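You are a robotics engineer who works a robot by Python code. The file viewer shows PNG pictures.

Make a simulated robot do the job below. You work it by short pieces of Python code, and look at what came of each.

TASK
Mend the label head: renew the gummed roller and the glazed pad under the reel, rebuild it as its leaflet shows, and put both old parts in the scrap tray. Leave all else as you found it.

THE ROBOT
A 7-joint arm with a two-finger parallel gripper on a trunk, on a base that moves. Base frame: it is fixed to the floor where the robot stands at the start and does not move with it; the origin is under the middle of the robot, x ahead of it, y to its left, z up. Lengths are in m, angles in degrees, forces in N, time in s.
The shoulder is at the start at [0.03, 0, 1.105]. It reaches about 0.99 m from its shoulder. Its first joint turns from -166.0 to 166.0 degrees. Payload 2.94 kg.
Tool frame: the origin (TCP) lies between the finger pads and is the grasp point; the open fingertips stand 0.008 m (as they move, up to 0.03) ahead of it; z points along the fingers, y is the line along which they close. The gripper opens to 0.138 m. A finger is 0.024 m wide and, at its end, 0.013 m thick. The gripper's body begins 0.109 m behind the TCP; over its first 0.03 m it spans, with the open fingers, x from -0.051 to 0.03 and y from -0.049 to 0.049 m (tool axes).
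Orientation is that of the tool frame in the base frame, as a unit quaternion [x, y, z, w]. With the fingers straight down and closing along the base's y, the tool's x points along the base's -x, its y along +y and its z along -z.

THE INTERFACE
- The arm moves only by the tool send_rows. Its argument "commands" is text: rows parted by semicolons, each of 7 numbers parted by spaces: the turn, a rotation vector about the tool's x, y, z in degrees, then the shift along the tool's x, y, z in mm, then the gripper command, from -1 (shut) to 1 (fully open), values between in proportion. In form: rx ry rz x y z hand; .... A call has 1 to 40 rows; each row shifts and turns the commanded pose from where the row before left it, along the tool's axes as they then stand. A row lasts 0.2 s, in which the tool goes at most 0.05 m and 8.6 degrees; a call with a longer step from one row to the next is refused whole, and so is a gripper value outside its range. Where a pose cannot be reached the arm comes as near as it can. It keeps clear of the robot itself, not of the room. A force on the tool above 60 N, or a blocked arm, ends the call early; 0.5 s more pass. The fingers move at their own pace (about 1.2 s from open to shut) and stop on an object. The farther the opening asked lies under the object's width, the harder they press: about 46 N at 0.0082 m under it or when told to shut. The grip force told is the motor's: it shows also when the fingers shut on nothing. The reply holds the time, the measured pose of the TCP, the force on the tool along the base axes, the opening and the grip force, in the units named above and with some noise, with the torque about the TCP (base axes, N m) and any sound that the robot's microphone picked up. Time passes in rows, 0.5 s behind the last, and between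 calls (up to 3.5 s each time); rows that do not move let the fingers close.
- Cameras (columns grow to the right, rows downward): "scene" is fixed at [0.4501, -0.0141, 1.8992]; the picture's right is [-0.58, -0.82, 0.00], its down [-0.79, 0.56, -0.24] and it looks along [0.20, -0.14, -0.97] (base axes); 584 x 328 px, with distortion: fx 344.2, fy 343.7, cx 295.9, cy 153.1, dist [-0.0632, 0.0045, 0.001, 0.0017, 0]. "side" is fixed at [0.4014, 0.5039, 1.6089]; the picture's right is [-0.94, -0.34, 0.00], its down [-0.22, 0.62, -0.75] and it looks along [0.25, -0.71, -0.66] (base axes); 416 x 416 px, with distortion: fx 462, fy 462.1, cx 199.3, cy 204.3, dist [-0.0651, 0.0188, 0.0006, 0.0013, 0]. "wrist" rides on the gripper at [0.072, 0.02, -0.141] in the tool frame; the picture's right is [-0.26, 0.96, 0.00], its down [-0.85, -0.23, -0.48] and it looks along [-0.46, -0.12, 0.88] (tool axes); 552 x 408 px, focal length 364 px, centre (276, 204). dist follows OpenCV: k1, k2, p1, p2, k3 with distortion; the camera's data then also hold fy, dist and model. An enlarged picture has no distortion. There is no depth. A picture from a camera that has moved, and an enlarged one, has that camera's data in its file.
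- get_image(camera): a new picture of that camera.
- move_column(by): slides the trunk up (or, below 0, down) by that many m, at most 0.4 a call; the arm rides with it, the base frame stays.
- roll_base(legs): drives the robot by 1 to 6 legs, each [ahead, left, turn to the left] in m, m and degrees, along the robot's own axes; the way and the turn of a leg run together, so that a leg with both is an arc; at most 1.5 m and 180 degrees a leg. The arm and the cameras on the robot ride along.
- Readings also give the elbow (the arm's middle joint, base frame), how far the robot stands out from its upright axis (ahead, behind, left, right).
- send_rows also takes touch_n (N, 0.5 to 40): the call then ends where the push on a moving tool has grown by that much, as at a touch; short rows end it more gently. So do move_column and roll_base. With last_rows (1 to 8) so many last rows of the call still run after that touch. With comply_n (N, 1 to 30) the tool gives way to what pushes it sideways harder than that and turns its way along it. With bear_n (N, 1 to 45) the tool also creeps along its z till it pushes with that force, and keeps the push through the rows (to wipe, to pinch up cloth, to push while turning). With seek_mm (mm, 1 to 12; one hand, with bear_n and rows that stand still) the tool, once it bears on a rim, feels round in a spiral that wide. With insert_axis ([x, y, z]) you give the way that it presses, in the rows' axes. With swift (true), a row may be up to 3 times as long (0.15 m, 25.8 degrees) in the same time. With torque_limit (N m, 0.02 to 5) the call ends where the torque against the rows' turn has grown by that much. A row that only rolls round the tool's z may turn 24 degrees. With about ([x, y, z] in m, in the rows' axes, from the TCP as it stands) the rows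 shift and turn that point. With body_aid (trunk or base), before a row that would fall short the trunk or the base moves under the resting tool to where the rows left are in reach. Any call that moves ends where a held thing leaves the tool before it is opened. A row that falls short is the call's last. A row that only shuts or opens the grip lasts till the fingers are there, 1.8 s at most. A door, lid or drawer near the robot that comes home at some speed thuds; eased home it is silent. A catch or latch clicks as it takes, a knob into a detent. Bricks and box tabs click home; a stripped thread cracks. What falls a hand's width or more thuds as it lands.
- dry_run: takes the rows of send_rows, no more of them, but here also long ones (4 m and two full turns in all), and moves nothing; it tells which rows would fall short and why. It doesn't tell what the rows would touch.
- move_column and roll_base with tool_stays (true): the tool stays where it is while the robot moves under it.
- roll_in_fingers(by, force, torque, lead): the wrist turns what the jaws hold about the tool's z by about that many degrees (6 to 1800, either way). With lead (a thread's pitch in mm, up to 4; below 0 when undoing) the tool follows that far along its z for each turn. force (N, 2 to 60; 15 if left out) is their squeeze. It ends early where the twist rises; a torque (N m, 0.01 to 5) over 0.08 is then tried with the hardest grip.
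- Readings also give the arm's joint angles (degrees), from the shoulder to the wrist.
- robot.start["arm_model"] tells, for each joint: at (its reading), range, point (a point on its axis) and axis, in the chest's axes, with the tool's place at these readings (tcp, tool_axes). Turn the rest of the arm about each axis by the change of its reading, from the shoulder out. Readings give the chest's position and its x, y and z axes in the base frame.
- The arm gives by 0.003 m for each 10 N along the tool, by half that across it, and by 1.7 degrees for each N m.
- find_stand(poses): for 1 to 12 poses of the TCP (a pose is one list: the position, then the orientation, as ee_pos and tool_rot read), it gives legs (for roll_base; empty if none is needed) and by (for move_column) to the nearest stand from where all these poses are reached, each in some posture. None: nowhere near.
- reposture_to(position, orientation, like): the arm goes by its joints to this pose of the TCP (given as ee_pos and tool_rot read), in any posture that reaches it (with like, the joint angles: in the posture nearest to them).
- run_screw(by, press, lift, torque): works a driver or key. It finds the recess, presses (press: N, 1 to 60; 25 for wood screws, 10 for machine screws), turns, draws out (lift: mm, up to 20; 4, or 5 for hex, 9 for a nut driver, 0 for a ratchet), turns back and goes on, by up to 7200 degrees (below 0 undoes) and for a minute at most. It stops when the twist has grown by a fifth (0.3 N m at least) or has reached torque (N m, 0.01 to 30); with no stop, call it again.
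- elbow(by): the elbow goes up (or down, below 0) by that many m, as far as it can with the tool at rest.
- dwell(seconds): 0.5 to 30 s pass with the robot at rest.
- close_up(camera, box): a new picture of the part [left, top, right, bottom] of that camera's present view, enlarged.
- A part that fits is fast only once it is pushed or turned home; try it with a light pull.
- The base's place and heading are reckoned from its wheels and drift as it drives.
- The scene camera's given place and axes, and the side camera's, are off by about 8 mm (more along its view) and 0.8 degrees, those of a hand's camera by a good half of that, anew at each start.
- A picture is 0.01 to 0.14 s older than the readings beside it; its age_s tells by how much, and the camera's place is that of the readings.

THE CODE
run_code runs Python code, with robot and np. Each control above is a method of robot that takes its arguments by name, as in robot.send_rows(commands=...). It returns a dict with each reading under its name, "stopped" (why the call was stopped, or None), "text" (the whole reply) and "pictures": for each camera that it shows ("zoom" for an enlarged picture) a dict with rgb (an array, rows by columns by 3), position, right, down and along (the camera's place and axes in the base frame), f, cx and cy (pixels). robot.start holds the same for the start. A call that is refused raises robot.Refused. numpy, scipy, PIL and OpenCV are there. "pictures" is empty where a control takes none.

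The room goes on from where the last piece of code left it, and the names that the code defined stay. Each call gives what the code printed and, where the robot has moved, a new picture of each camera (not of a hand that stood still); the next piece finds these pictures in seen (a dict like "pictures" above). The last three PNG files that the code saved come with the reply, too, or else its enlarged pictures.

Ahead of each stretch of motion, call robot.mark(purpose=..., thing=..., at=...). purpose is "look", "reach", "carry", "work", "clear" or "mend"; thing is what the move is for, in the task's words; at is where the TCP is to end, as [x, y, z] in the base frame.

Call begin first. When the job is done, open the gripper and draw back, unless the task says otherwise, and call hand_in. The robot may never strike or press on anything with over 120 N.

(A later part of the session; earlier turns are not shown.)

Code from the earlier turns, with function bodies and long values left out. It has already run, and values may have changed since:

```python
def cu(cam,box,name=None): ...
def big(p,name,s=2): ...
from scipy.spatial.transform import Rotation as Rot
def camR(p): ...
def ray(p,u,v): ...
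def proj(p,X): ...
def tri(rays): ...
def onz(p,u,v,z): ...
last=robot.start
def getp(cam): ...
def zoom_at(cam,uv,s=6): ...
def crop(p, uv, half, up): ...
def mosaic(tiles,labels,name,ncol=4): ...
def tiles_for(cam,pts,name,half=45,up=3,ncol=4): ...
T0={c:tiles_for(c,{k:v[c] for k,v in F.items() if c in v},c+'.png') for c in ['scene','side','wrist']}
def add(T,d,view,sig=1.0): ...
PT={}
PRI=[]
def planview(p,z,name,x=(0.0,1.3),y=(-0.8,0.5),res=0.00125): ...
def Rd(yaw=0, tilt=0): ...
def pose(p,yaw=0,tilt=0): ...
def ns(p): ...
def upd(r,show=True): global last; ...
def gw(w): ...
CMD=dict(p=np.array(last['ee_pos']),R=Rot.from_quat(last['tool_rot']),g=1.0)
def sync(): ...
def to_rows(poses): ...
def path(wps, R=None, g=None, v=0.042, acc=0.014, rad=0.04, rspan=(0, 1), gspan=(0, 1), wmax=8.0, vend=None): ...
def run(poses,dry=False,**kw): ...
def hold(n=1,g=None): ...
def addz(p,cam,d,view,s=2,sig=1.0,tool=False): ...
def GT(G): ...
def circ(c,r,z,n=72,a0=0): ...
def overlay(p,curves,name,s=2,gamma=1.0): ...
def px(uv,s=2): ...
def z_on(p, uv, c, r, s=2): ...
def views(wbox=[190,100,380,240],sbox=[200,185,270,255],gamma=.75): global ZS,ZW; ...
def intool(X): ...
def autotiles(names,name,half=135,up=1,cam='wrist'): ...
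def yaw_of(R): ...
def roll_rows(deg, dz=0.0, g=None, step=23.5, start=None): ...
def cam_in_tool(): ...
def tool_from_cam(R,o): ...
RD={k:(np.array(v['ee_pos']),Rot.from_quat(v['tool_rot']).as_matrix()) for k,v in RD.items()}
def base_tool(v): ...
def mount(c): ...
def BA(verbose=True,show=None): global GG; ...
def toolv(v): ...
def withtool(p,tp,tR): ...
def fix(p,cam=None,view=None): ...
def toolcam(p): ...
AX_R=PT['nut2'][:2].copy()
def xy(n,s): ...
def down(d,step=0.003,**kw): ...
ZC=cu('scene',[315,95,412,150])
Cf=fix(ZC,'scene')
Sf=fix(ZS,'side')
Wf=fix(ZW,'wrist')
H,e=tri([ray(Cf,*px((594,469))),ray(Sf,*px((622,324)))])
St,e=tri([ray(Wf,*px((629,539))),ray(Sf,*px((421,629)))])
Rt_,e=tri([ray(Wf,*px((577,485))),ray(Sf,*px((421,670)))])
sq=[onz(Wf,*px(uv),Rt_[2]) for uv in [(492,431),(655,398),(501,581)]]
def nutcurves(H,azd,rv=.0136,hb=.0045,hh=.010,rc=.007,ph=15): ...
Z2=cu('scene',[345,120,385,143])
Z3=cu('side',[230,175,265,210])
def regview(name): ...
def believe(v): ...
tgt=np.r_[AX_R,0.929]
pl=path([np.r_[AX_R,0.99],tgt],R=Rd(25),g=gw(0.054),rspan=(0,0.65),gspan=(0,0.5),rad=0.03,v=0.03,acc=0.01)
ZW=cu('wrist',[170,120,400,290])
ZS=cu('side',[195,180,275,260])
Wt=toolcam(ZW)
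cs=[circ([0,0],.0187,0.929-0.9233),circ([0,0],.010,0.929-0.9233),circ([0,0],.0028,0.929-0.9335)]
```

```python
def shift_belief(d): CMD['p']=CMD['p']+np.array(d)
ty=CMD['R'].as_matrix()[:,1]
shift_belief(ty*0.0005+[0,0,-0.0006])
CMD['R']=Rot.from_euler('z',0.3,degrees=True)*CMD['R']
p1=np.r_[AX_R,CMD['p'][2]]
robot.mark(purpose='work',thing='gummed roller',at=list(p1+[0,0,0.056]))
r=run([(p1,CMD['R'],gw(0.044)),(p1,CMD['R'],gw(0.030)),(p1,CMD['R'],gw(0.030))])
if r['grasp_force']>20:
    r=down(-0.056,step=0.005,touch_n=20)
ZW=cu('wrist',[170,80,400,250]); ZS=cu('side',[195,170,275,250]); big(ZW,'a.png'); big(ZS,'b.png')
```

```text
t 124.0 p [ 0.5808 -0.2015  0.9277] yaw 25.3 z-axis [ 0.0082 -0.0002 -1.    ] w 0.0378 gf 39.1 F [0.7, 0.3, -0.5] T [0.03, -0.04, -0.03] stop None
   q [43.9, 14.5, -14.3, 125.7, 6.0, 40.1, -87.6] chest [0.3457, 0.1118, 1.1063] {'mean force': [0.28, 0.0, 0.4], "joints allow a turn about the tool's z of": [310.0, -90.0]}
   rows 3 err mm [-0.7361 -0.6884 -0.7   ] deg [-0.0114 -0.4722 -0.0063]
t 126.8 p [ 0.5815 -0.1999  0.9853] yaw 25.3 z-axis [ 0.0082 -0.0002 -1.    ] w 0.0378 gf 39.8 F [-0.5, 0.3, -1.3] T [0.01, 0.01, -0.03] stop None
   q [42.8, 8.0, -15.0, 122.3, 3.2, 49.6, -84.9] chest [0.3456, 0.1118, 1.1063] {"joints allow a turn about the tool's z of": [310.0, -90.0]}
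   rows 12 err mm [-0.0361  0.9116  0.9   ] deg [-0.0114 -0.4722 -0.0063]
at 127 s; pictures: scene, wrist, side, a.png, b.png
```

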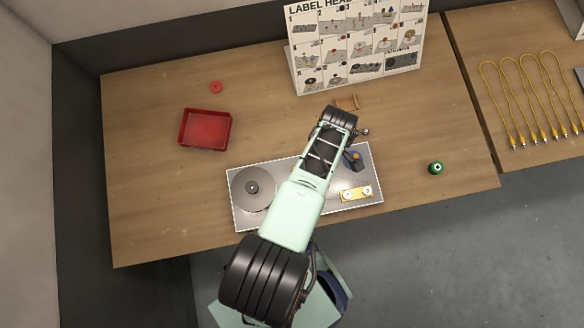

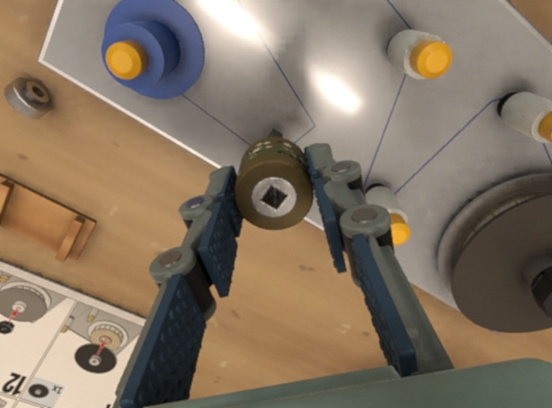

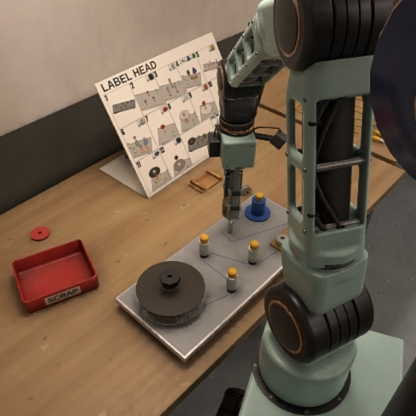

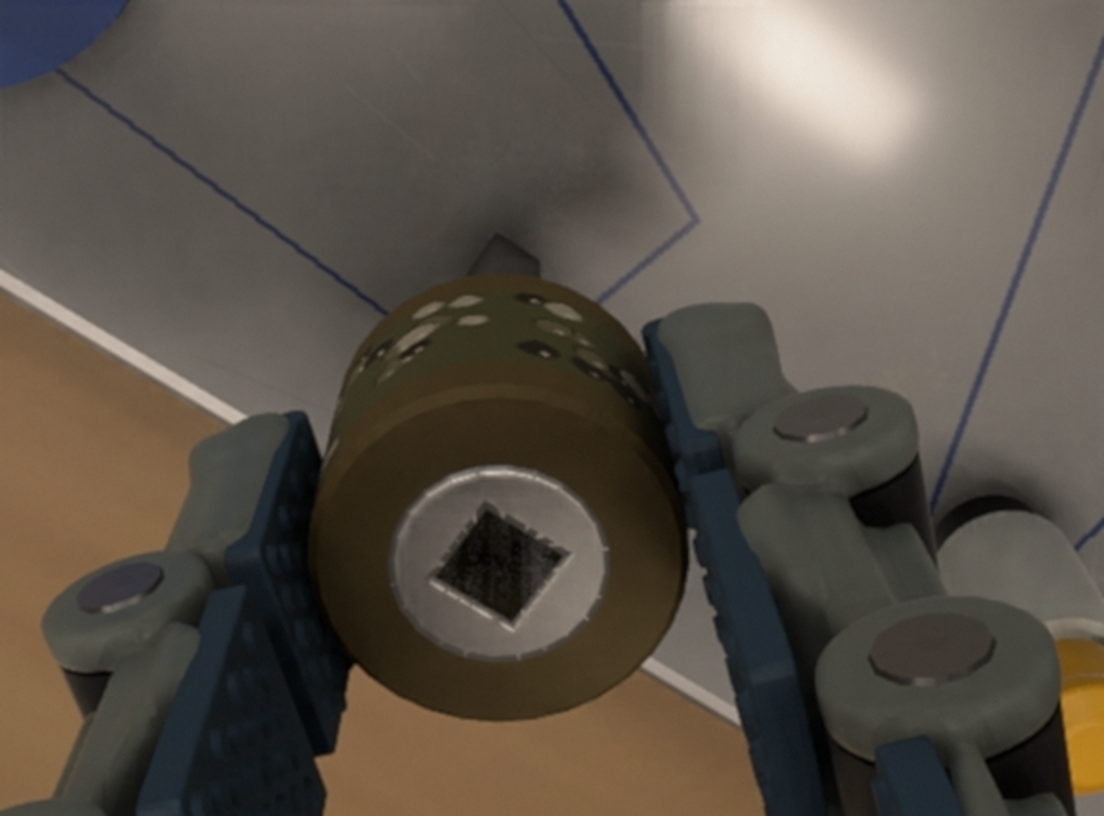

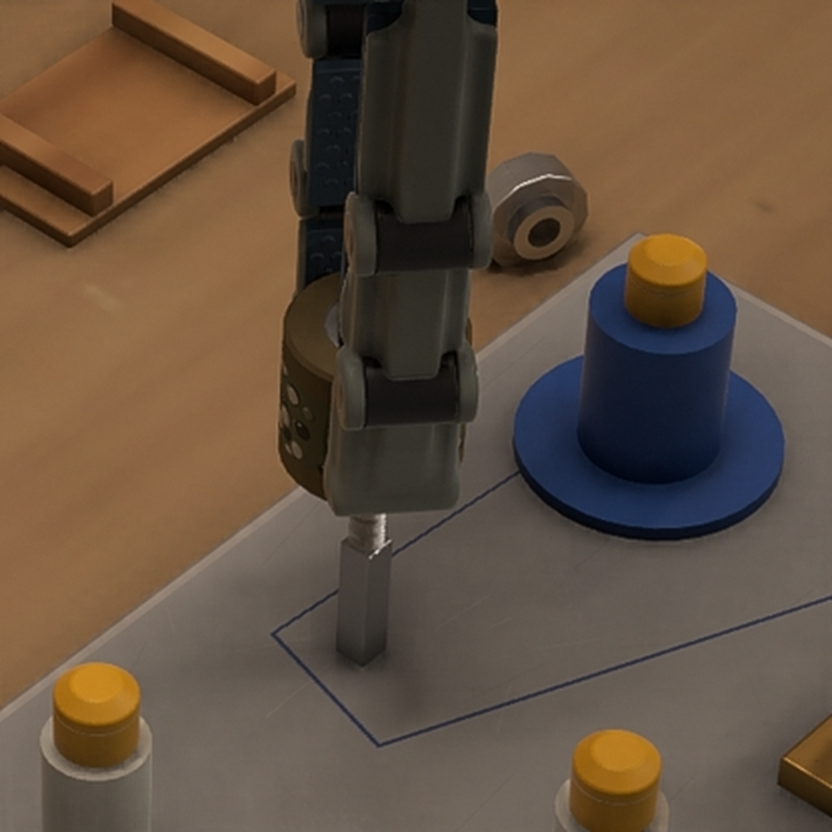

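```python
WP=seen['wrist']; print(last['tool_rot'],tool_from_cam(camR(WP),WP['position']))
T7=autotiles(['capB','cap3','v1','c_ur','nutH','cap2'],'a.png')
Z4=cu('wrist',[0,65,92,133]); big(Z4,'b.png')
```

```text
[-0.219, 0.976, -0.001, 0.004] (array([ 0.5813, -0.2016,  0.9862]), array([[-0.9042, -0.427 ,  0.0079],
       [-0.4271,  0.9042, -0.0027],
       [-0.006 , -0.0058, -1.    ]]))
at 127 s; pictures: a.png, b.png
```

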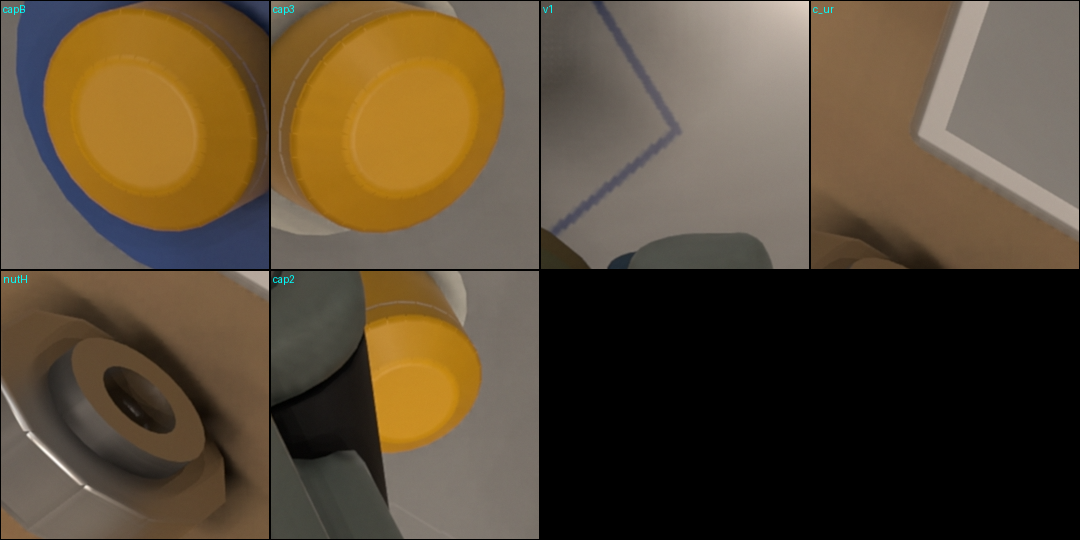

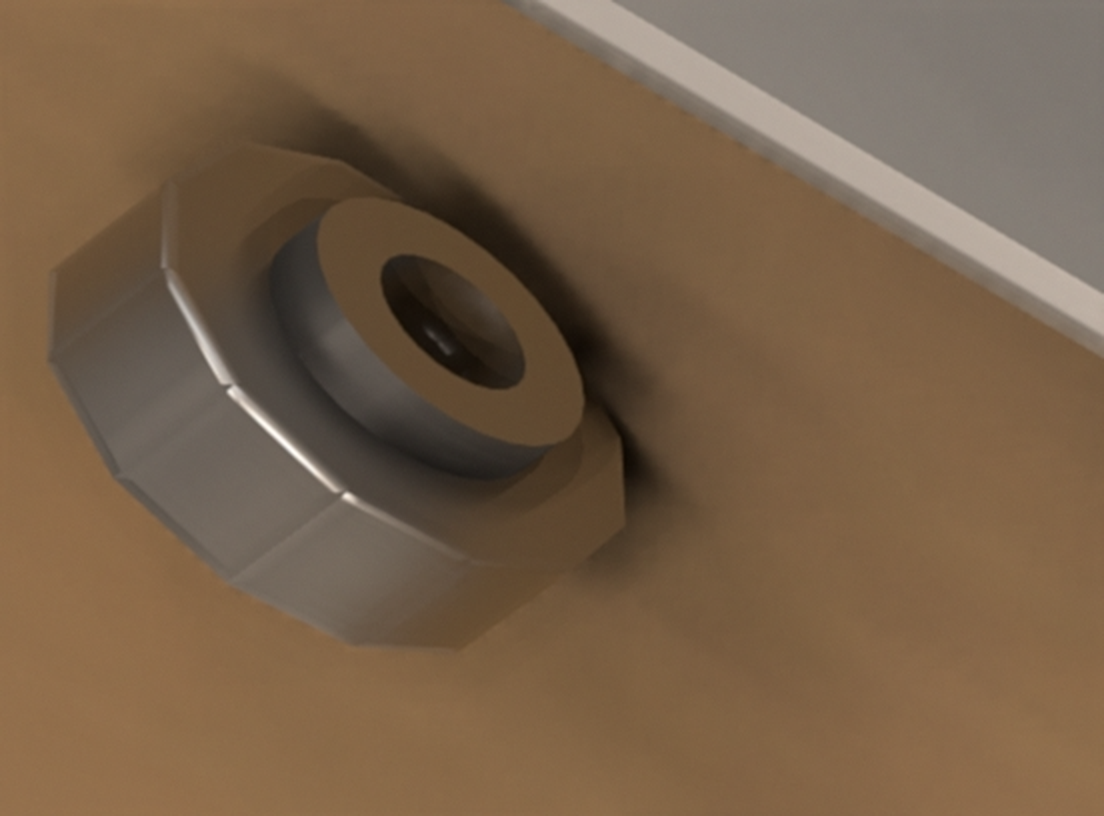

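```python
regview('w7')
add(T7,dict(capB=(137,126),cap3=(413,128),v1=(678,130),c_ur=(946,130),nutH=(139,399)),'w7',sig=1.5)
BA(show=['stud','rtop','nut','nutH','green','pad'])
believe('w7')
Wt=toolcam(ZW)
print('old roller top in tool',onz(Wt,*px((500,562)),0.0045)*1000)
ZC=cu('scene',[170,70,270,160]); ZS=cu('side',[0,215,110,325]); Cf=fix(ZC,'scene'); Sf=fix(ZS,'side')
TR=[]
for a,b in [((333,277),(100,350)),((660,314),(612,187)),((617,568),(730,453)),((277,526),(177,653))]:
    X,e=tri([ray(Cf,*px(a)),ray(Sf,*px(b))]); TR.append(X); print(X,e)
TR=np.array(TR); TC=TR.mean(0); print(TC,np.linalg.norm(TR[1]-TR[0]),np.linalg.norm(TR[2]-TR[1]),np.degrees(np.arctan2(*(TR[0]-TR[1])[1::-1])))
t=fix(T0['scene']['green'],'scene'); off=np.array(T0['scene']['green']['off'])
sq=np.array([onz(t,*(np.array(uv)-off),PT['green'][2]) for uv in [(949,367),(991,408),(949,444),(909,402)]])
for i in range(4):
    d=sq[(i+1)%4]-sq[i]; print(np.linalg.norm(d)*1000,np.degrees(np.arctan2(d[1],d[0]))%90)
```

```text
cost 25.307359094759487 123 G [ 0.0021  0.0013 -0.0003]
scene [1.5765 3.793  2.6381] [ 0.2524 -0.1425  0.1212] sd [2.3701 2.8038 3.4054]
side [5.4373 2.4468 0.6166] [ 0.0705 -0.0671  0.1279] sd [1.9262 2.8692 2.6326]
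wrist [-0.3071 -1.3786 -7.6063] [-0.1321  0.2932 -0.1414] sd [0.2195 1.5323 2.7838]
nut [ 0.5815 -0.2009  0.9372] [0.2292 0.2628 3.2302]
pad [ 0.9979 -0.0766  0.8655] [1.3739 0.8506 3.6499]
green [ 0.3754 -0.4773  0.8934] [0.808  1.4197 3.6266]
stud [ 0.5818 -0.2009  0.9329] [0.4036 0.5336 3.2737]
rtop [ 0.5815 -0.2011  0.9227] [0.4062 0.5327 3.2838]
nutH [ 0.5854 -0.3683  0.8724] [0.5338 0.9008 3.5721]
belief [ 0.5819 -0.201   0.9856] [ 0.0082 -0.0016 -1.    ] 25.295365246114812
old roller top in tool [1.0106 0.2017 4.5   ]
[0.9737 0.0421 0.9016] [np.float64(0.2), np.float64(0.2)]
[ 0.8779 -0.0642  0.8969] [np.float64(1.4), np.float64(1.4)]
[0.7947 0.0122 0.8958] [np.float64(0.0), np.float64(0.0)]
[0.8932 0.1192 0.8981] [np.float64(0.5), np.float64(0.5)]
[0.8849 0.0273 0.8981] 0.1431422524986812 0.11294480660853255 47.98742304643914
9.567132021368808 6.536838524419579
9.932421090886567 3.3474591770412303
9.451616609438684 4.332605173541826
9.563188498904024 3.959144406098858
at 127 s; pictures: 179_zoom.png, 180_zoom.png
```

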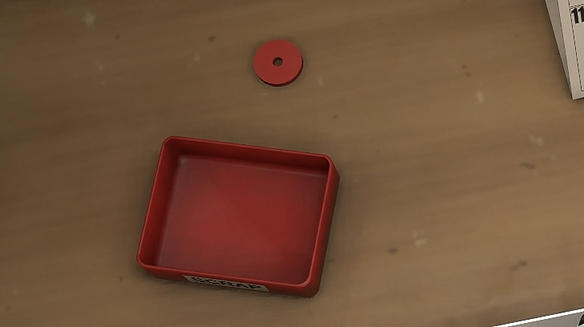

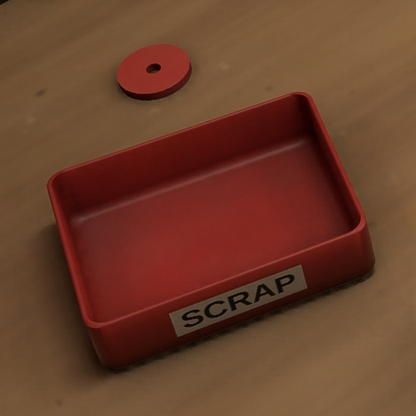

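```python
ZT=0.859
spot=TC[:2]-0.033*np.array([np.cos(np.radians(48)),np.sin(np.radians(48))])
p0=CMD['p'].copy(); tgt=np.r_[spot,0.908]
pl=path([p0+[0.02,0.01,0.03],np.r_[spot,1.0],tgt],R=Rd(40),rspan=(0.05,0.7),rad=0.045,v=0.042,acc=0.012,vend=0.01)
robot.mark(purpose='carry',thing='gummed roller',at=list(np.r_[spot,0.9005]))
r=run(pl)
if not r['stopped']:
    r=down(0.014,step=0.002,touch_n=3)
```

```text
t 130.0 p [0.8622 0.0019 0.9049] yaw 40.0 z-axis [-0.0096  0.0029 -1.    ] w 0.0378 gf 40.4 F [-1.0, -0.3, -0.3] T [-0.02, -0.02, 0.03] stop None
   q [14.0, 32.4, 1.8, 100.5, -1.4, 47.5, -51.3] chest [0.3457, 0.1118, 1.1063] {"joints allow a turn about the tool's z of": [270.0, -170.0]}
   rows 14 err mm [-0.5783 -0.8704 -3.1   ] deg [ 0.1662  0.5481 -0.0142]
t 131.3 p [0.8635 0.0023 0.9024] yaw 40.0 z-axis [-0.0089  0.001  -1.    ] w 0.0378 gf 39.3 F [0.6, 0.2, 0.7] T [0.0, 0.01, 0.04] stop stopped in row 4: the force on the tool changed by as much as was asked; the commanded pose now lies on the row's line, as far along as the tool got
   q [14.1, 32.6, 1.8, 100.6, -1.4, 47.1, -51.4] chest [0.3456, 0.1118, 1.1063] {"joints allow a turn about the tool's z of": [270.0, -170.0], 'stopped in row 4': "the force on the tool changed by as much as was asked; the commanded pose now lies on the row's line, as far along as the tool got"}
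   rows 7 err mm [ 0.7217 -0.4704  8.4   ] deg [ 0.0586  0.509  -0.0142]
at 131 s; pictures: scene, wrist, side
```

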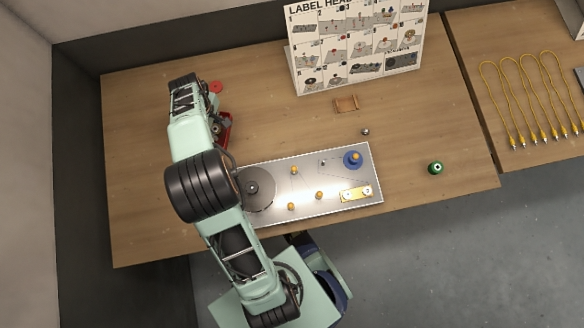

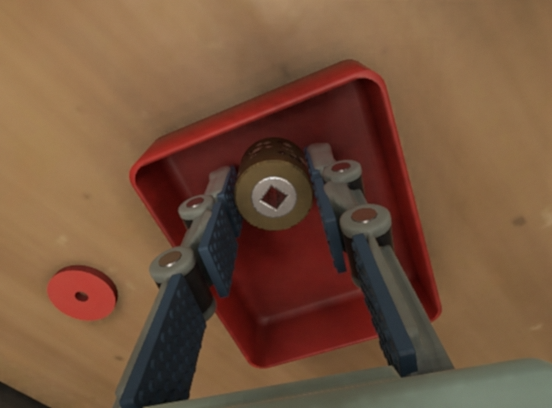

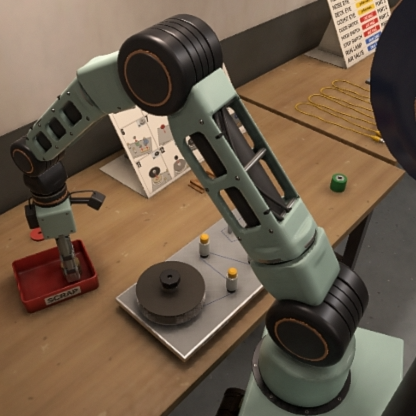

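```python
WP=seen['wrist']; regview('w8')
T8=tiles_for('wrist',dict(pad=(82,296)),'a.png',half=200,up=2,ncol=1)
def run(poses,dry=False,**kw):
    txt=to_rows(poses)
    if dry: r=robot.dry_run(commands=txt); print(r['text']); return r
    pl=[(CMD['p'],CMD['R'],CMD['g'])]+list(poses)
    r=robot.send_rows(commands=txt,**kw); upd(r,False)
    m=np.array(r['ee_pos']); M=Rot.from_quat(r['tool_rot']); st=r['stopped']
    CMD['p'],CMD['R'],CMD['g']=poses[-1]
    if st:
        import re
        k=re.search(r'row (\d+)',st); k=int(k.group(1)) if k else len(poses)
        CMD['g']=pl[k][2]
        if "row's line" in st:
            d=pl[k][0]-pl[k-1][0]; L=np.linalg.norm(d)
            CMD['p']=pl[k][0]+(d/L*((m-pl[k][0])@d/L) if L>1e-6 else 0); CMD['R']=pl[k][1]
        else: sync()
    elif any(k in kw for k in ('bear_n','comply_n')): sync()
    print('t',r['t'],'p',m,'yaw %.1f'%yaw_of(M),'zax',M.as_matrix()[:2,2],'w',r['width'],'gf',r['grasp_force'],'F',r['wrist_force'],'mean',r.get('mean force'),'T',r['wrist_torque'])
    print('   rows',len(poses),'err mm',((m-CMD['p'])*1000).round(1),'q',r['joint angles'],'STOP: '+st if st else '',{k:v for k,v in r.items() if k not in robot.start and not k.startswith(('stopped','joints allow','mean force'))})
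    return r
CMD['p']=np.r_[spot,0.9026]; CMD['R']=Rot.from_rotvec([0.002,0.007,0])*Rd(40); CMD['g']=gw(0.030); print(CMD['R'].as_matrix()[:,2])
G=PT['green']; p0=CMD['p'].copy()
robot.mark(purpose='clear',thing='gummed roller',at=list(p0+[0,0,0.06]))
r=run(hold(1,gw(0.052)))
tgt=np.r_[G[:2],0.958]
pl=path([p0+[0,0,0.115],np.r_[G[:2]+[0.02,0.02],1.015],tgt],R=Rd(-41),g=gw(0.056),rspan=(0.1,0.9),rad=0.055,v=0.047,acc=0.014,vend=0.011)
robot.mark(purpose='reach',thing='new roller',at=list(tgt))
r=run(pl+[pl[-1]])
ZW=cu('wrist',[210,100,340,200]); big(ZW,'b.png')
```

```text
[-0.007  0.002 -1.   ]
t 131.9 p [0.8634 0.0023 0.9023] yaw 40.0 zax [-0.0089  0.001 ] w 0.0516 gf 0.2 F [0.8, -0.5, 0.1] mean [-0.16, 0.15, 0.16] T [-0.02, 0.0, -0.01]
   rows 1 err mm [ 0.6 -0.5 -0.3] q [14.1, 32.6, 1.8, 100.7, -1.4, 47.1, -51.4]  {}
t 136.5 p [ 0.373  -0.4772  0.9564] yaw -41.1 zax [ 0.0023 -0.0052] w 0.0546 gf 0.0 F [0.9, 0.3, 0.4] mean None T [0.0, -0.02, 0.03]
   rows 22 err mm [-2.4  0.1 -1.6] q [74.0, 43.0, -26.7, 76.5, 20.0, 64.9, -61.8]  {}
at 137 s; pictures: scene, wrist, side, a.png, b.png
```

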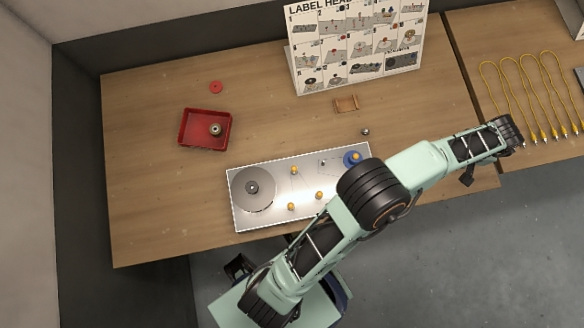

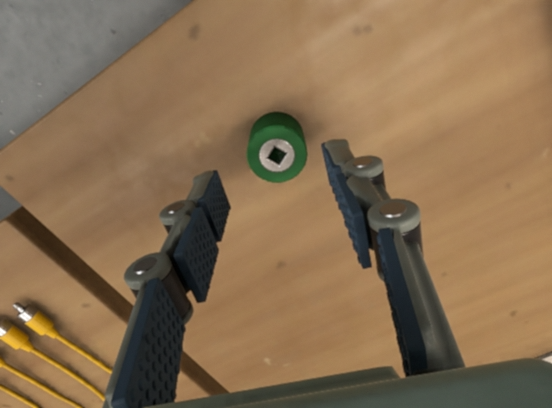

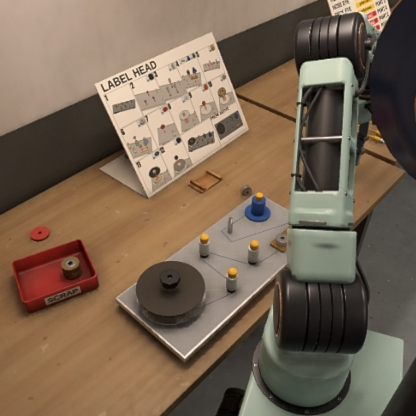

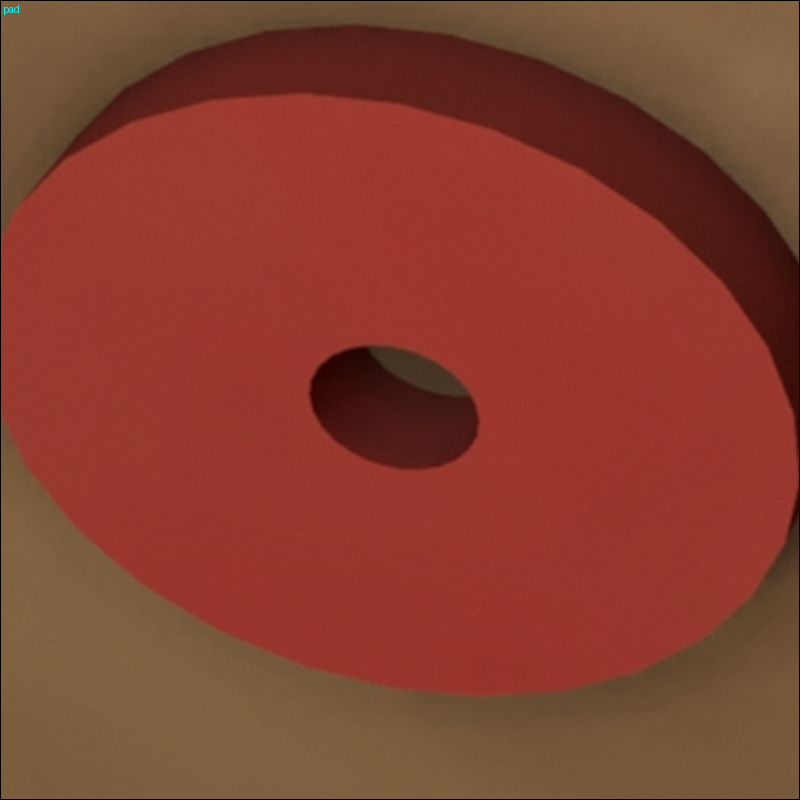

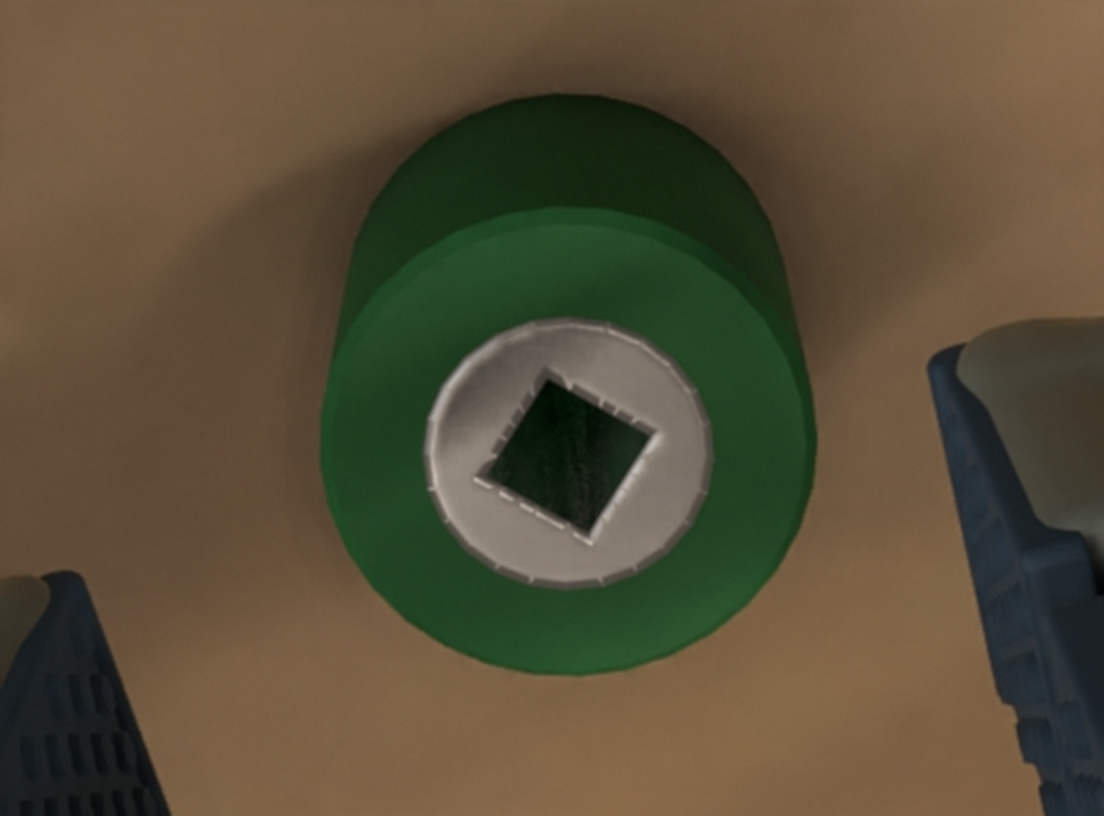

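```python
add(T8,dict(pad=(394,407)),'w8',sig=1.5)
regview('w9'); addz(ZW,'wrist',{'green':(568,454)},'w9',sig=1.5)
PRI.append(('c_ll',2,0.8895,0.0001))
BA(show=['stud','green','pad','Ttip36'])
p,R=toolv('w9'); print(p,R[:,2],'cmd',CMD['p'],'green in tool',R.T@(PT['green']-p)*1000)
Wf=fix(ZW,'wrist','w9')
def sqang(P):
    P=np.array(P); a=[]
    for i in range(4):
        d=P[(i+1)%4]-P[i]; a.append((np.linalg.norm(d)*1000,np.degrees(np.arctan2(d[1],d[0]))%90))
    return np.array(a)
print(sqang([onz(Wf,*px(uv),PT['green'][2]) for uv in [(547,365),(665,430),(591,546),(472,479)]]))
print(sqang([onz(Wf,*px(uv),PT['green'][2]-.0005) for uv in [(548,379),(652,435),(588,533),(487,476)]]))
ZC=cu('scene',[310,150,342,172]); ZS=cu('side',[215,208,247,240]); big(ZC,'a.png'); big(ZS,'b.png')
```

```text
cost 25.55207212648 128 G [ 0.002   0.0012 -0.0001]
scene [1.2131 3.7169 2.0044] [ 0.251  -0.1302  0.0812] sd [2.0361 2.6903 1.437 ]
side [5.689  2.3733 0.1089] [ 0.0739 -0.0891  0.1058] sd [1.8152 2.002  1.5961]
wrist [-0.3666 -1.2903 -7.9101] [-0.1317  0.3126 -0.17  ] sd [0.198  0.3473 0.5283]
pad [ 0.9979 -0.0762  0.8657] [1.2643 0.593  1.1956]
green [ 0.3756 -0.4778  0.8935] [0.4852 0.692  1.2404]
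Ttip36 [0.0118 0.0182 0.0291] [0.2027 0.1894 0.7504]
stud [ 0.5817 -0.201   0.9331] [0.3885 0.5238 0.7608]
[ 0.3735 -0.4774  0.9574] [ 0.0015 -0.0052 -1.    ] cmd [ 0.3754 -0.4773  0.958 ] green in tool [-1.5178  1.2484 63.904 ]
[[10.2482  3.9364]
 [10.9326  3.6351]
 [10.6007  2.7058]
 [10.7126  1.7565]]
[[9.0169 4.4414]
 [9.3094 2.9626]
 [9.0121 2.6965]
 [9.0349 2.9744]]
at 137 s; pictures: a.png, b.png
```

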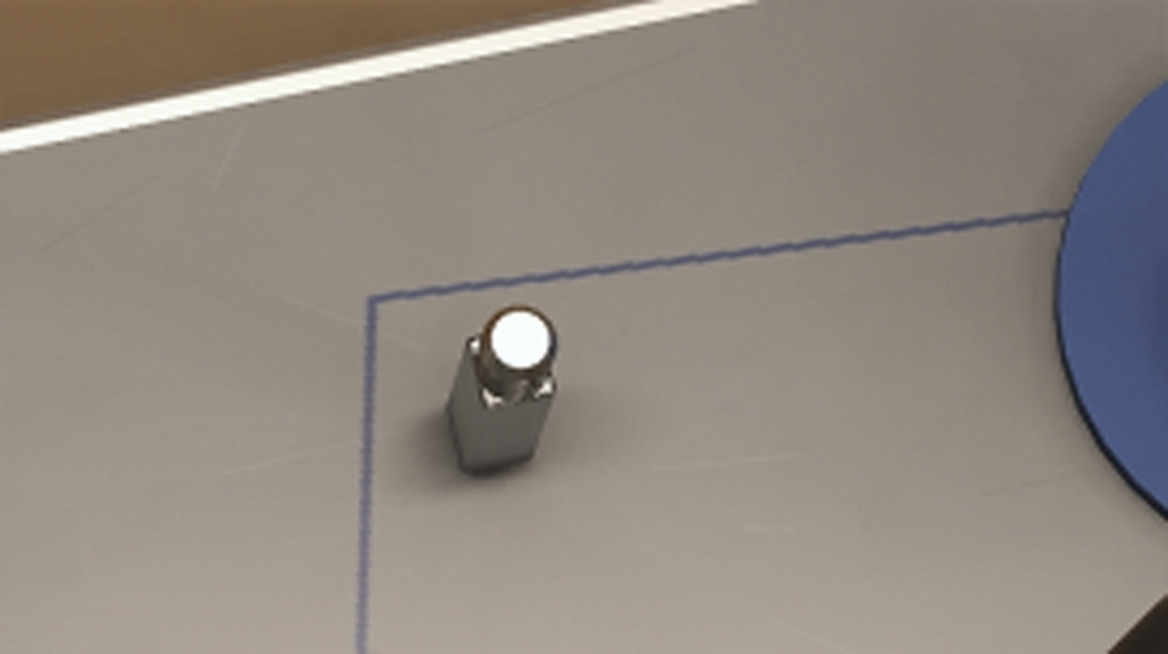

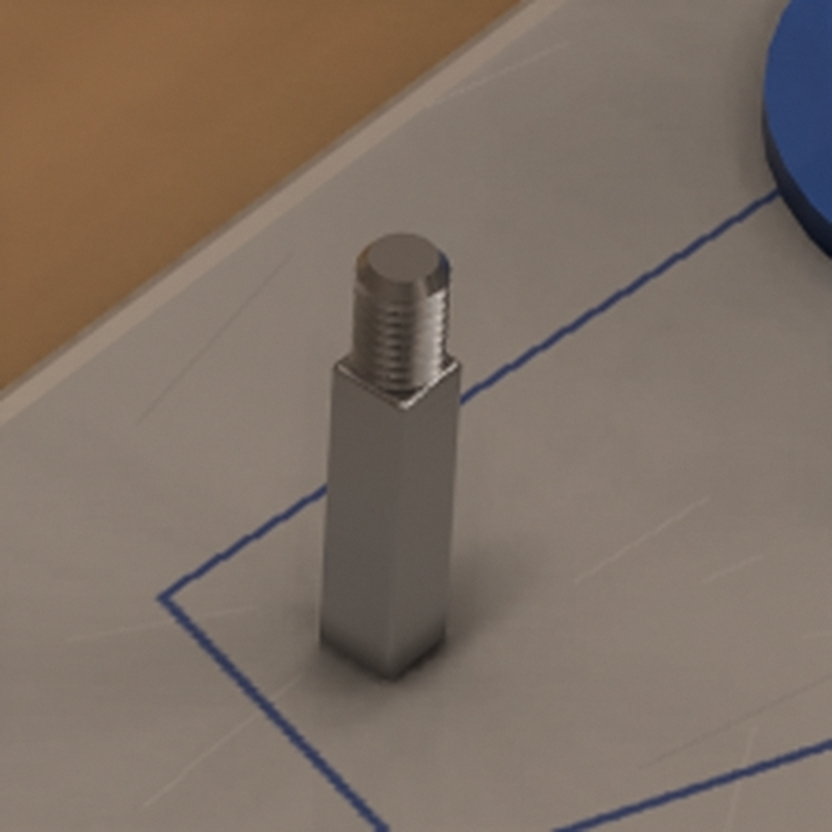

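```python
G=PT['green'].copy()
CMD['p']=p.copy(); CMD['R']=Rot.from_rotvec([-0.004,-0.001,0])*Rd(-41.1); print(CMD['R'].as_matrix()[:,2])
tgt=np.r_[G[:2],G[2]+0.005]
pl=path([np.r_[G[:2],0.935],tgt],R=Rd(-41),g=gw(0.05),rspan=(0,0.5),rad=0.01,v=0.02,acc=0.01,vend=0.007)
robot.mark(purpose='reach',thing='new roller',at=list(tgt))
r=run(pl)
r=run(hold(1,gw(0.030)))
ZW=cu('wrist',[200,130,350,240]); Wt=toolcam(ZW)
cs=[circ([0,0],.0187,0.005),circ([0,0],.0108,0.005)]
overlay(Wt,cs,'a.png',gamma=.8)
```

```text
[ 0.001 -0.004 -1.   ]
t 137.9 p [ 0.3762 -0.4766  0.8981] yaw -41.1 zax [-0.0005  0.0044] w 0.0501 gf 0.0 F [-0.1, -0.5, -0.1] mean None T [0.01, 0.03, 0.01]
   rows 5 err mm [ 0.6  1.2 -0.4] q [74.6, 47.5, -25.1, 78.4, 21.3, 59.0, -62.4]  {}
t 138.9 p [ 0.3762 -0.4766  0.8982] yaw -41.1 zax [-0.0005  0.0044] w 0.0378 gf 36.0 F [-0.6, -0.4, -0.1] mean [0.15, -0.27, 0.05] T [0.0, 0.03, -0.01]
   rows 1 err mm [ 0.6  1.2 -0.3] q [74.6, 47.5, -25.1, 78.4, 21.3, 59.0, -62.4]  {}
at 139 s; pictures: scene, wrist, side, a.png
```

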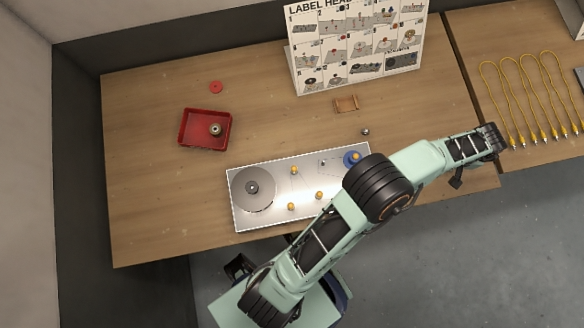

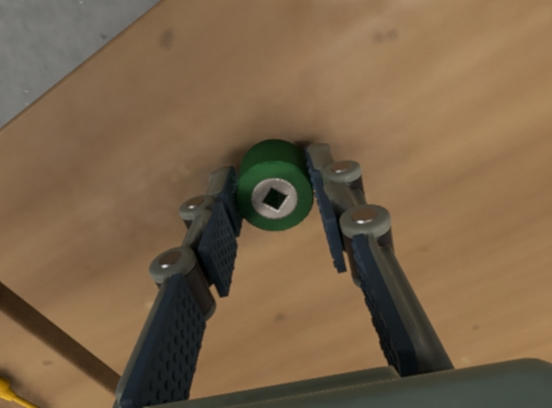

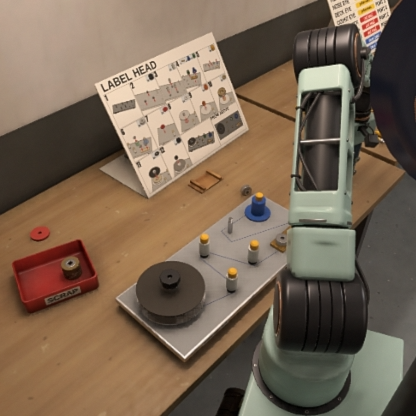

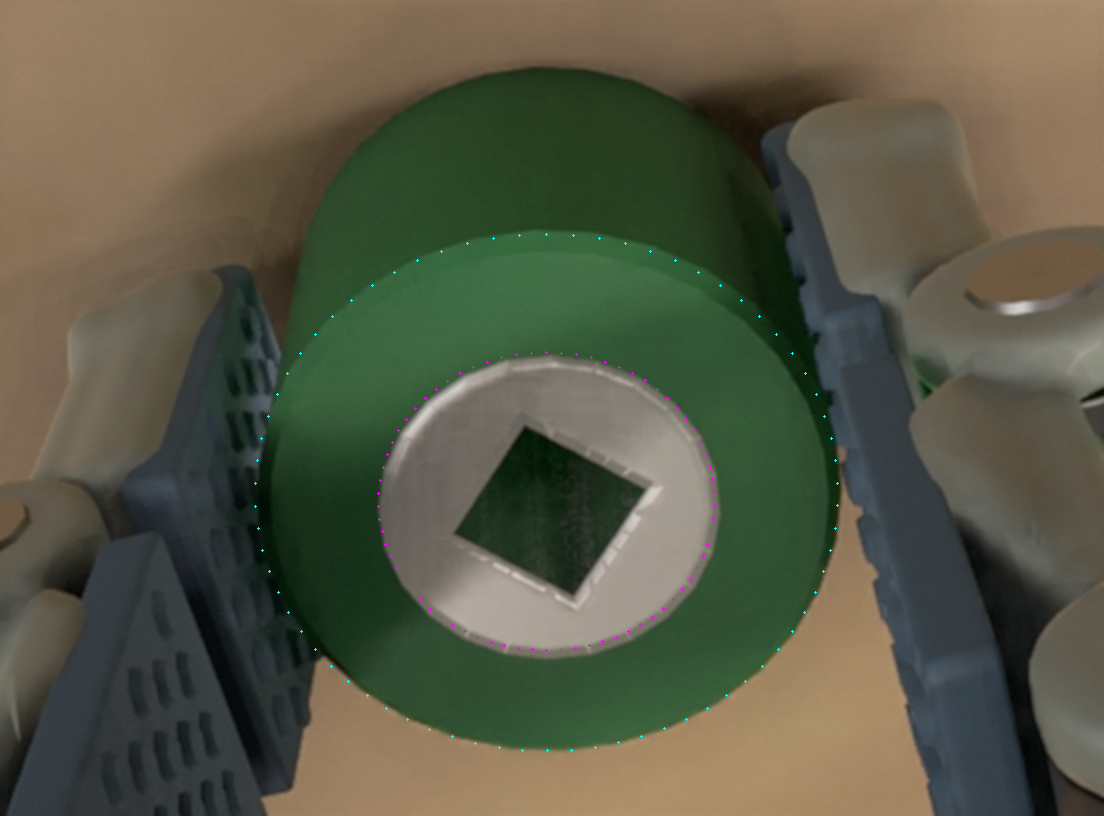

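```python
sq=[onz(Wt,*px(uv),0.0053) for uv in [(525,426),(648,490),(573,596),(456,533)]]
print(sqang(sq), np.mean(sq,0)*1000)
CMD['p']=np.array([0.3760,-0.4768,0.8982]); CMD['R']=Rot.from_rotvec([0.0044,0.0005,0])*Rd(-41.1); print(CMD['R'].as_matrix()[:,2])
p0=CMD['p'].copy(); tgt=np.r_[AX_R,0.980]
pl=path([p0+[0.01,0.015,0.125],np.r_[AX_R,1.022],tgt],R=Rd(-68.3),rspan=(0.2,0.8),rad=0.04,v=0.042,acc=0.012,vend=0.008)
robot.mark(purpose='carry',thing='new roller',at=list(np.r_[AX_R,0.9285]))
r=run(pl+[pl[-1]]*2)
WP=seen_w=robot.get_image(camera='wrist')['pictures']['wrist']
T10=autotiles(['cap2','cap3','v1','nutA','nutB','v2','c_ur','capB'],'a.png')
ZW=cu('wrist',[200,110,350,240]); ZS=cu('side',[205,180,260,235]); big(ZW,'b.png'); big(ZS,'c.png')
```

```text
[[ 9.1063 45.1277]
 [ 9.1725 46.4826]
 [ 8.9293 46.7375]
 [ 8.9191 45.3612]] [-0.6406  0.0772  5.3   ]
[-0.0005  0.0044 -1.    ]
t 142.8 p [ 0.5815 -0.1991  0.9798] yaw -68.4 zax [ 0.0033 -0.0022] w 0.0378 gf 36.4 F [-0.1, 1.0, -0.3] mean [0.05, -0.22, -0.83] T [0.03, 0.01, 0.02]
   rows 18 err mm [-0.   1.7 -0.2] q [30.7, 9.4, -27.9, 122.6, 5.9, 49.0, 6.2]  {}
at 143 s; pictures: scene, wrist, side, a.png, b.png, c.png
```

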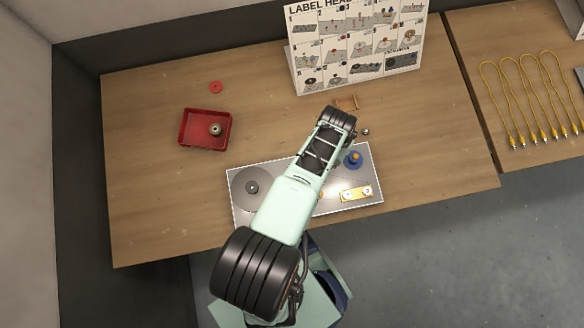

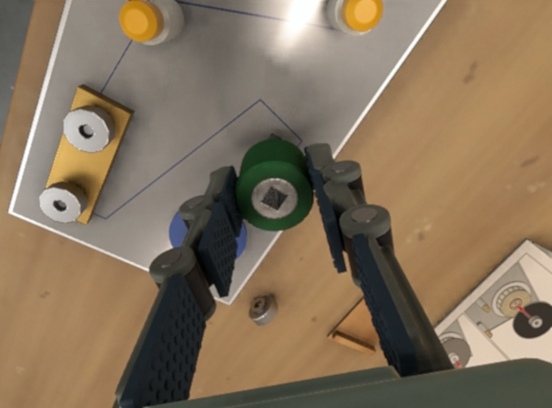

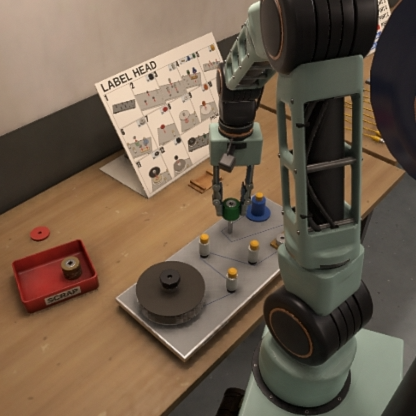

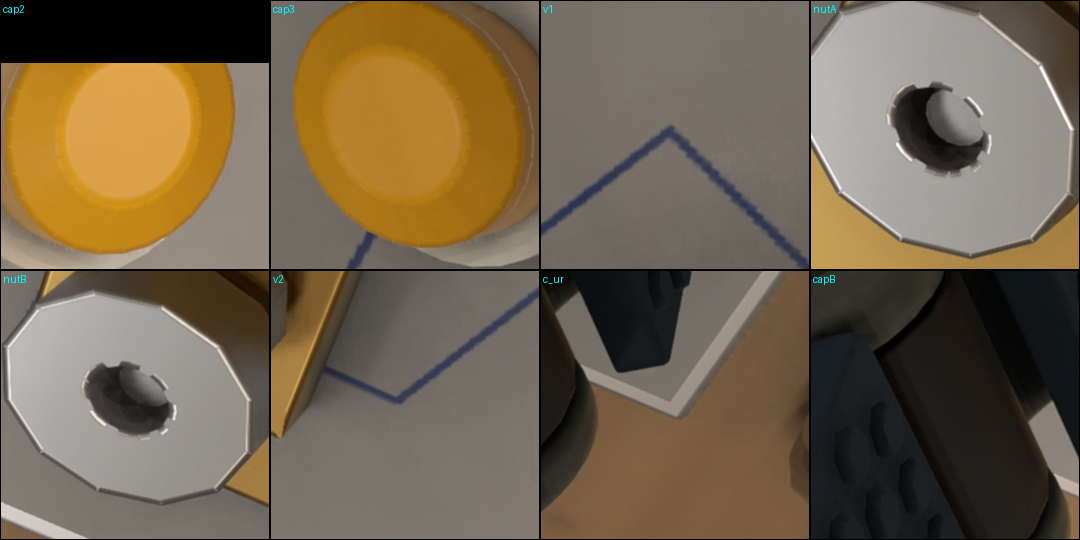

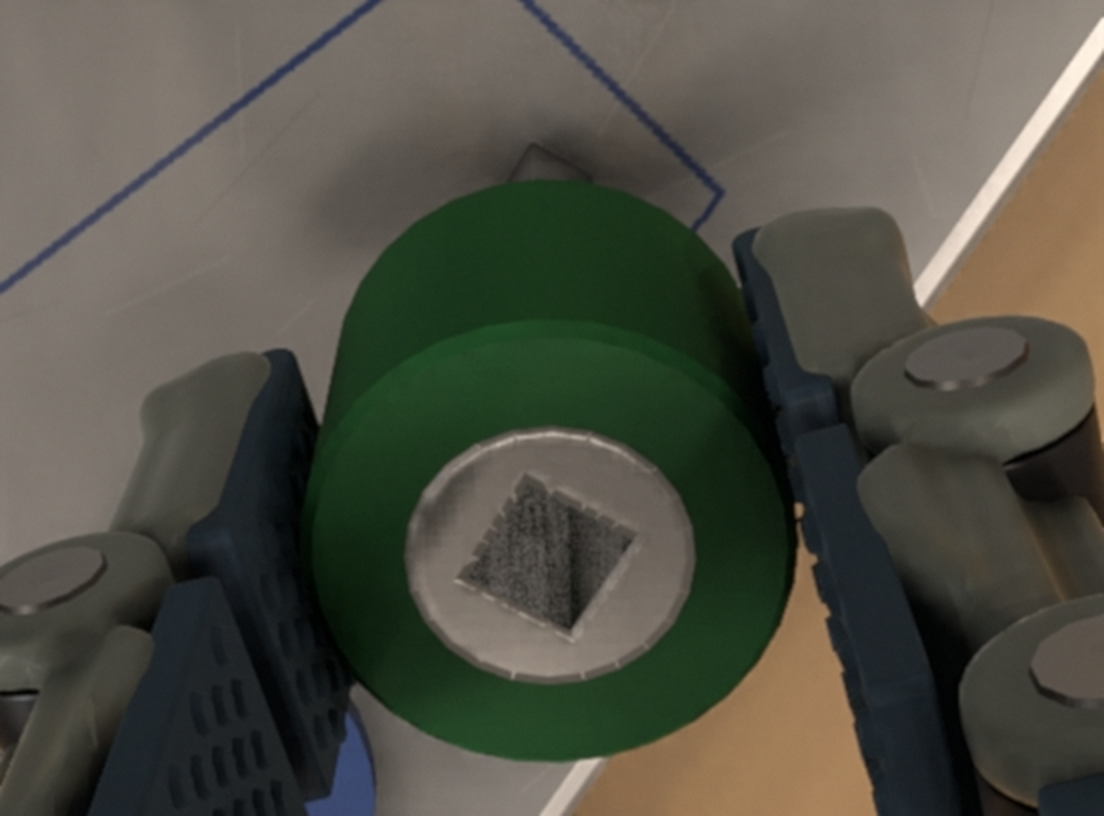

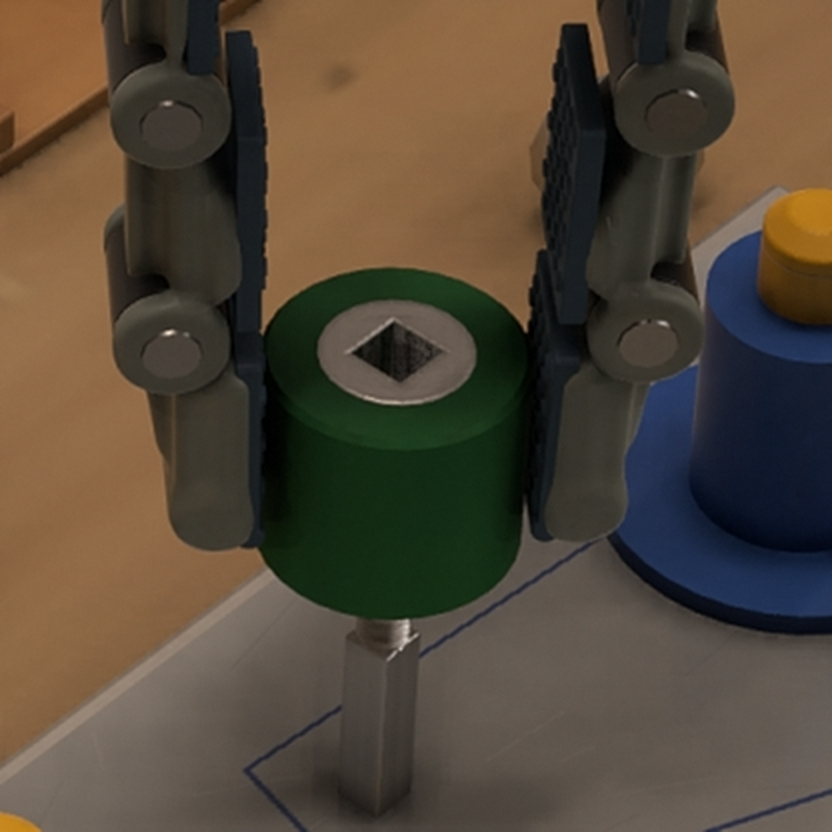

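```python
regview('w10')
add(T10,dict(cap2=(129,129),cap3=(393,127),v1=(670,131),nutA=(939,129),nutB=(129,400),v2=(399,401),c_ur=(671,401)),'w10',sig=1.5)
addz(ZW,'wrist',{'g2':(550,556)},'w10',sig=1.5); addz(ZS,'side',{'g2':(397,352)},'side'); PT['g2']=np.r_[AX_R,0.975]
BA(show=['stud','g2','nut','rtop'])
p,R=toolv('w10'); print(p,R[:,2],'roller in tool',R.T@(PT['g2']-p)*1000)
print('bottom centre',PT['g2']+R[:,2]*0.033, 'axis',AX_R)
```

```text
cost 29.039459927369194 143 G [ 0.0019  0.0012 -0.0003]
scene [1.4067 3.901  1.896 ] [ 0.2691 -0.1454  0.0753] sd [2.025  2.6841 1.4326]
side [ 5.854   2.2748 -0.0229] [ 0.0718 -0.1073  0.1068] sd [1.8058 1.995  1.5878]
wrist [-0.3372 -1.3256 -7.9066] [-0.1521  0.3078 -0.1748] sd [0.1934 0.3325 0.5188]
nut [ 0.5814 -0.2008  0.9375] [0.2057 0.2406 0.3917]
stud [ 0.5817 -0.2009  0.9331] [0.3846 0.5203 0.7593]
rtop [ 0.5814 -0.2012  0.9229] [0.3871 0.5191 0.7729]
g2 [ 0.5818 -0.2004  0.9751] [0.2415 0.6178 1.0422]
[ 0.5816 -0.2003  0.9801] [ 0.0025 -0.0036 -1.    ] roller in tool [-0.1948  0.1433  4.9608]
bottom centre [ 0.5819 -0.2006  0.9421] axis [ 0.5815 -0.2008]
at 143 s; pictures: none, as the robot has not moved
```

```python
CMD['p']=np.array([AX_R[0]+0.0003,AX_R[1]+0.0003,0.9801])
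zs=np.r_[np.arange(0.976,0.935,-0.004),np.arange(0.934,0.9235,-0.002)]
r=run([(np.r_[AX_R,z],CMD['R'],CMD['g']) for z in zs],touch_n=8)
ZW=cu('wrist',[200,110,350,240]); ZS=cu('side',[205,190,260,245]); big(ZW,'b.png'); big(ZS,'c.png')
```

```text
t 146.9 p [ 0.5808 -0.2     0.9293] yaw -68.4 zax [ 0.0033 -0.0022] w 0.0378 gf 36.9 F [-0.2, 0.0, 0.2] mean None T [0.06, 0.0, 0.01]
   rows 17 err mm [-0.7  0.8  0. ] q [32.8, 15.5, -26.5, 125.7, 10.7, 40.7, 1.8] STOP: stopped in row 17: the force on the tool changed by as much as was asked; the commanded pose now lies on the row's line, as far along as the tool got {}
at 147 s; pictures: scene, wrist, side, b.png, c.png
```

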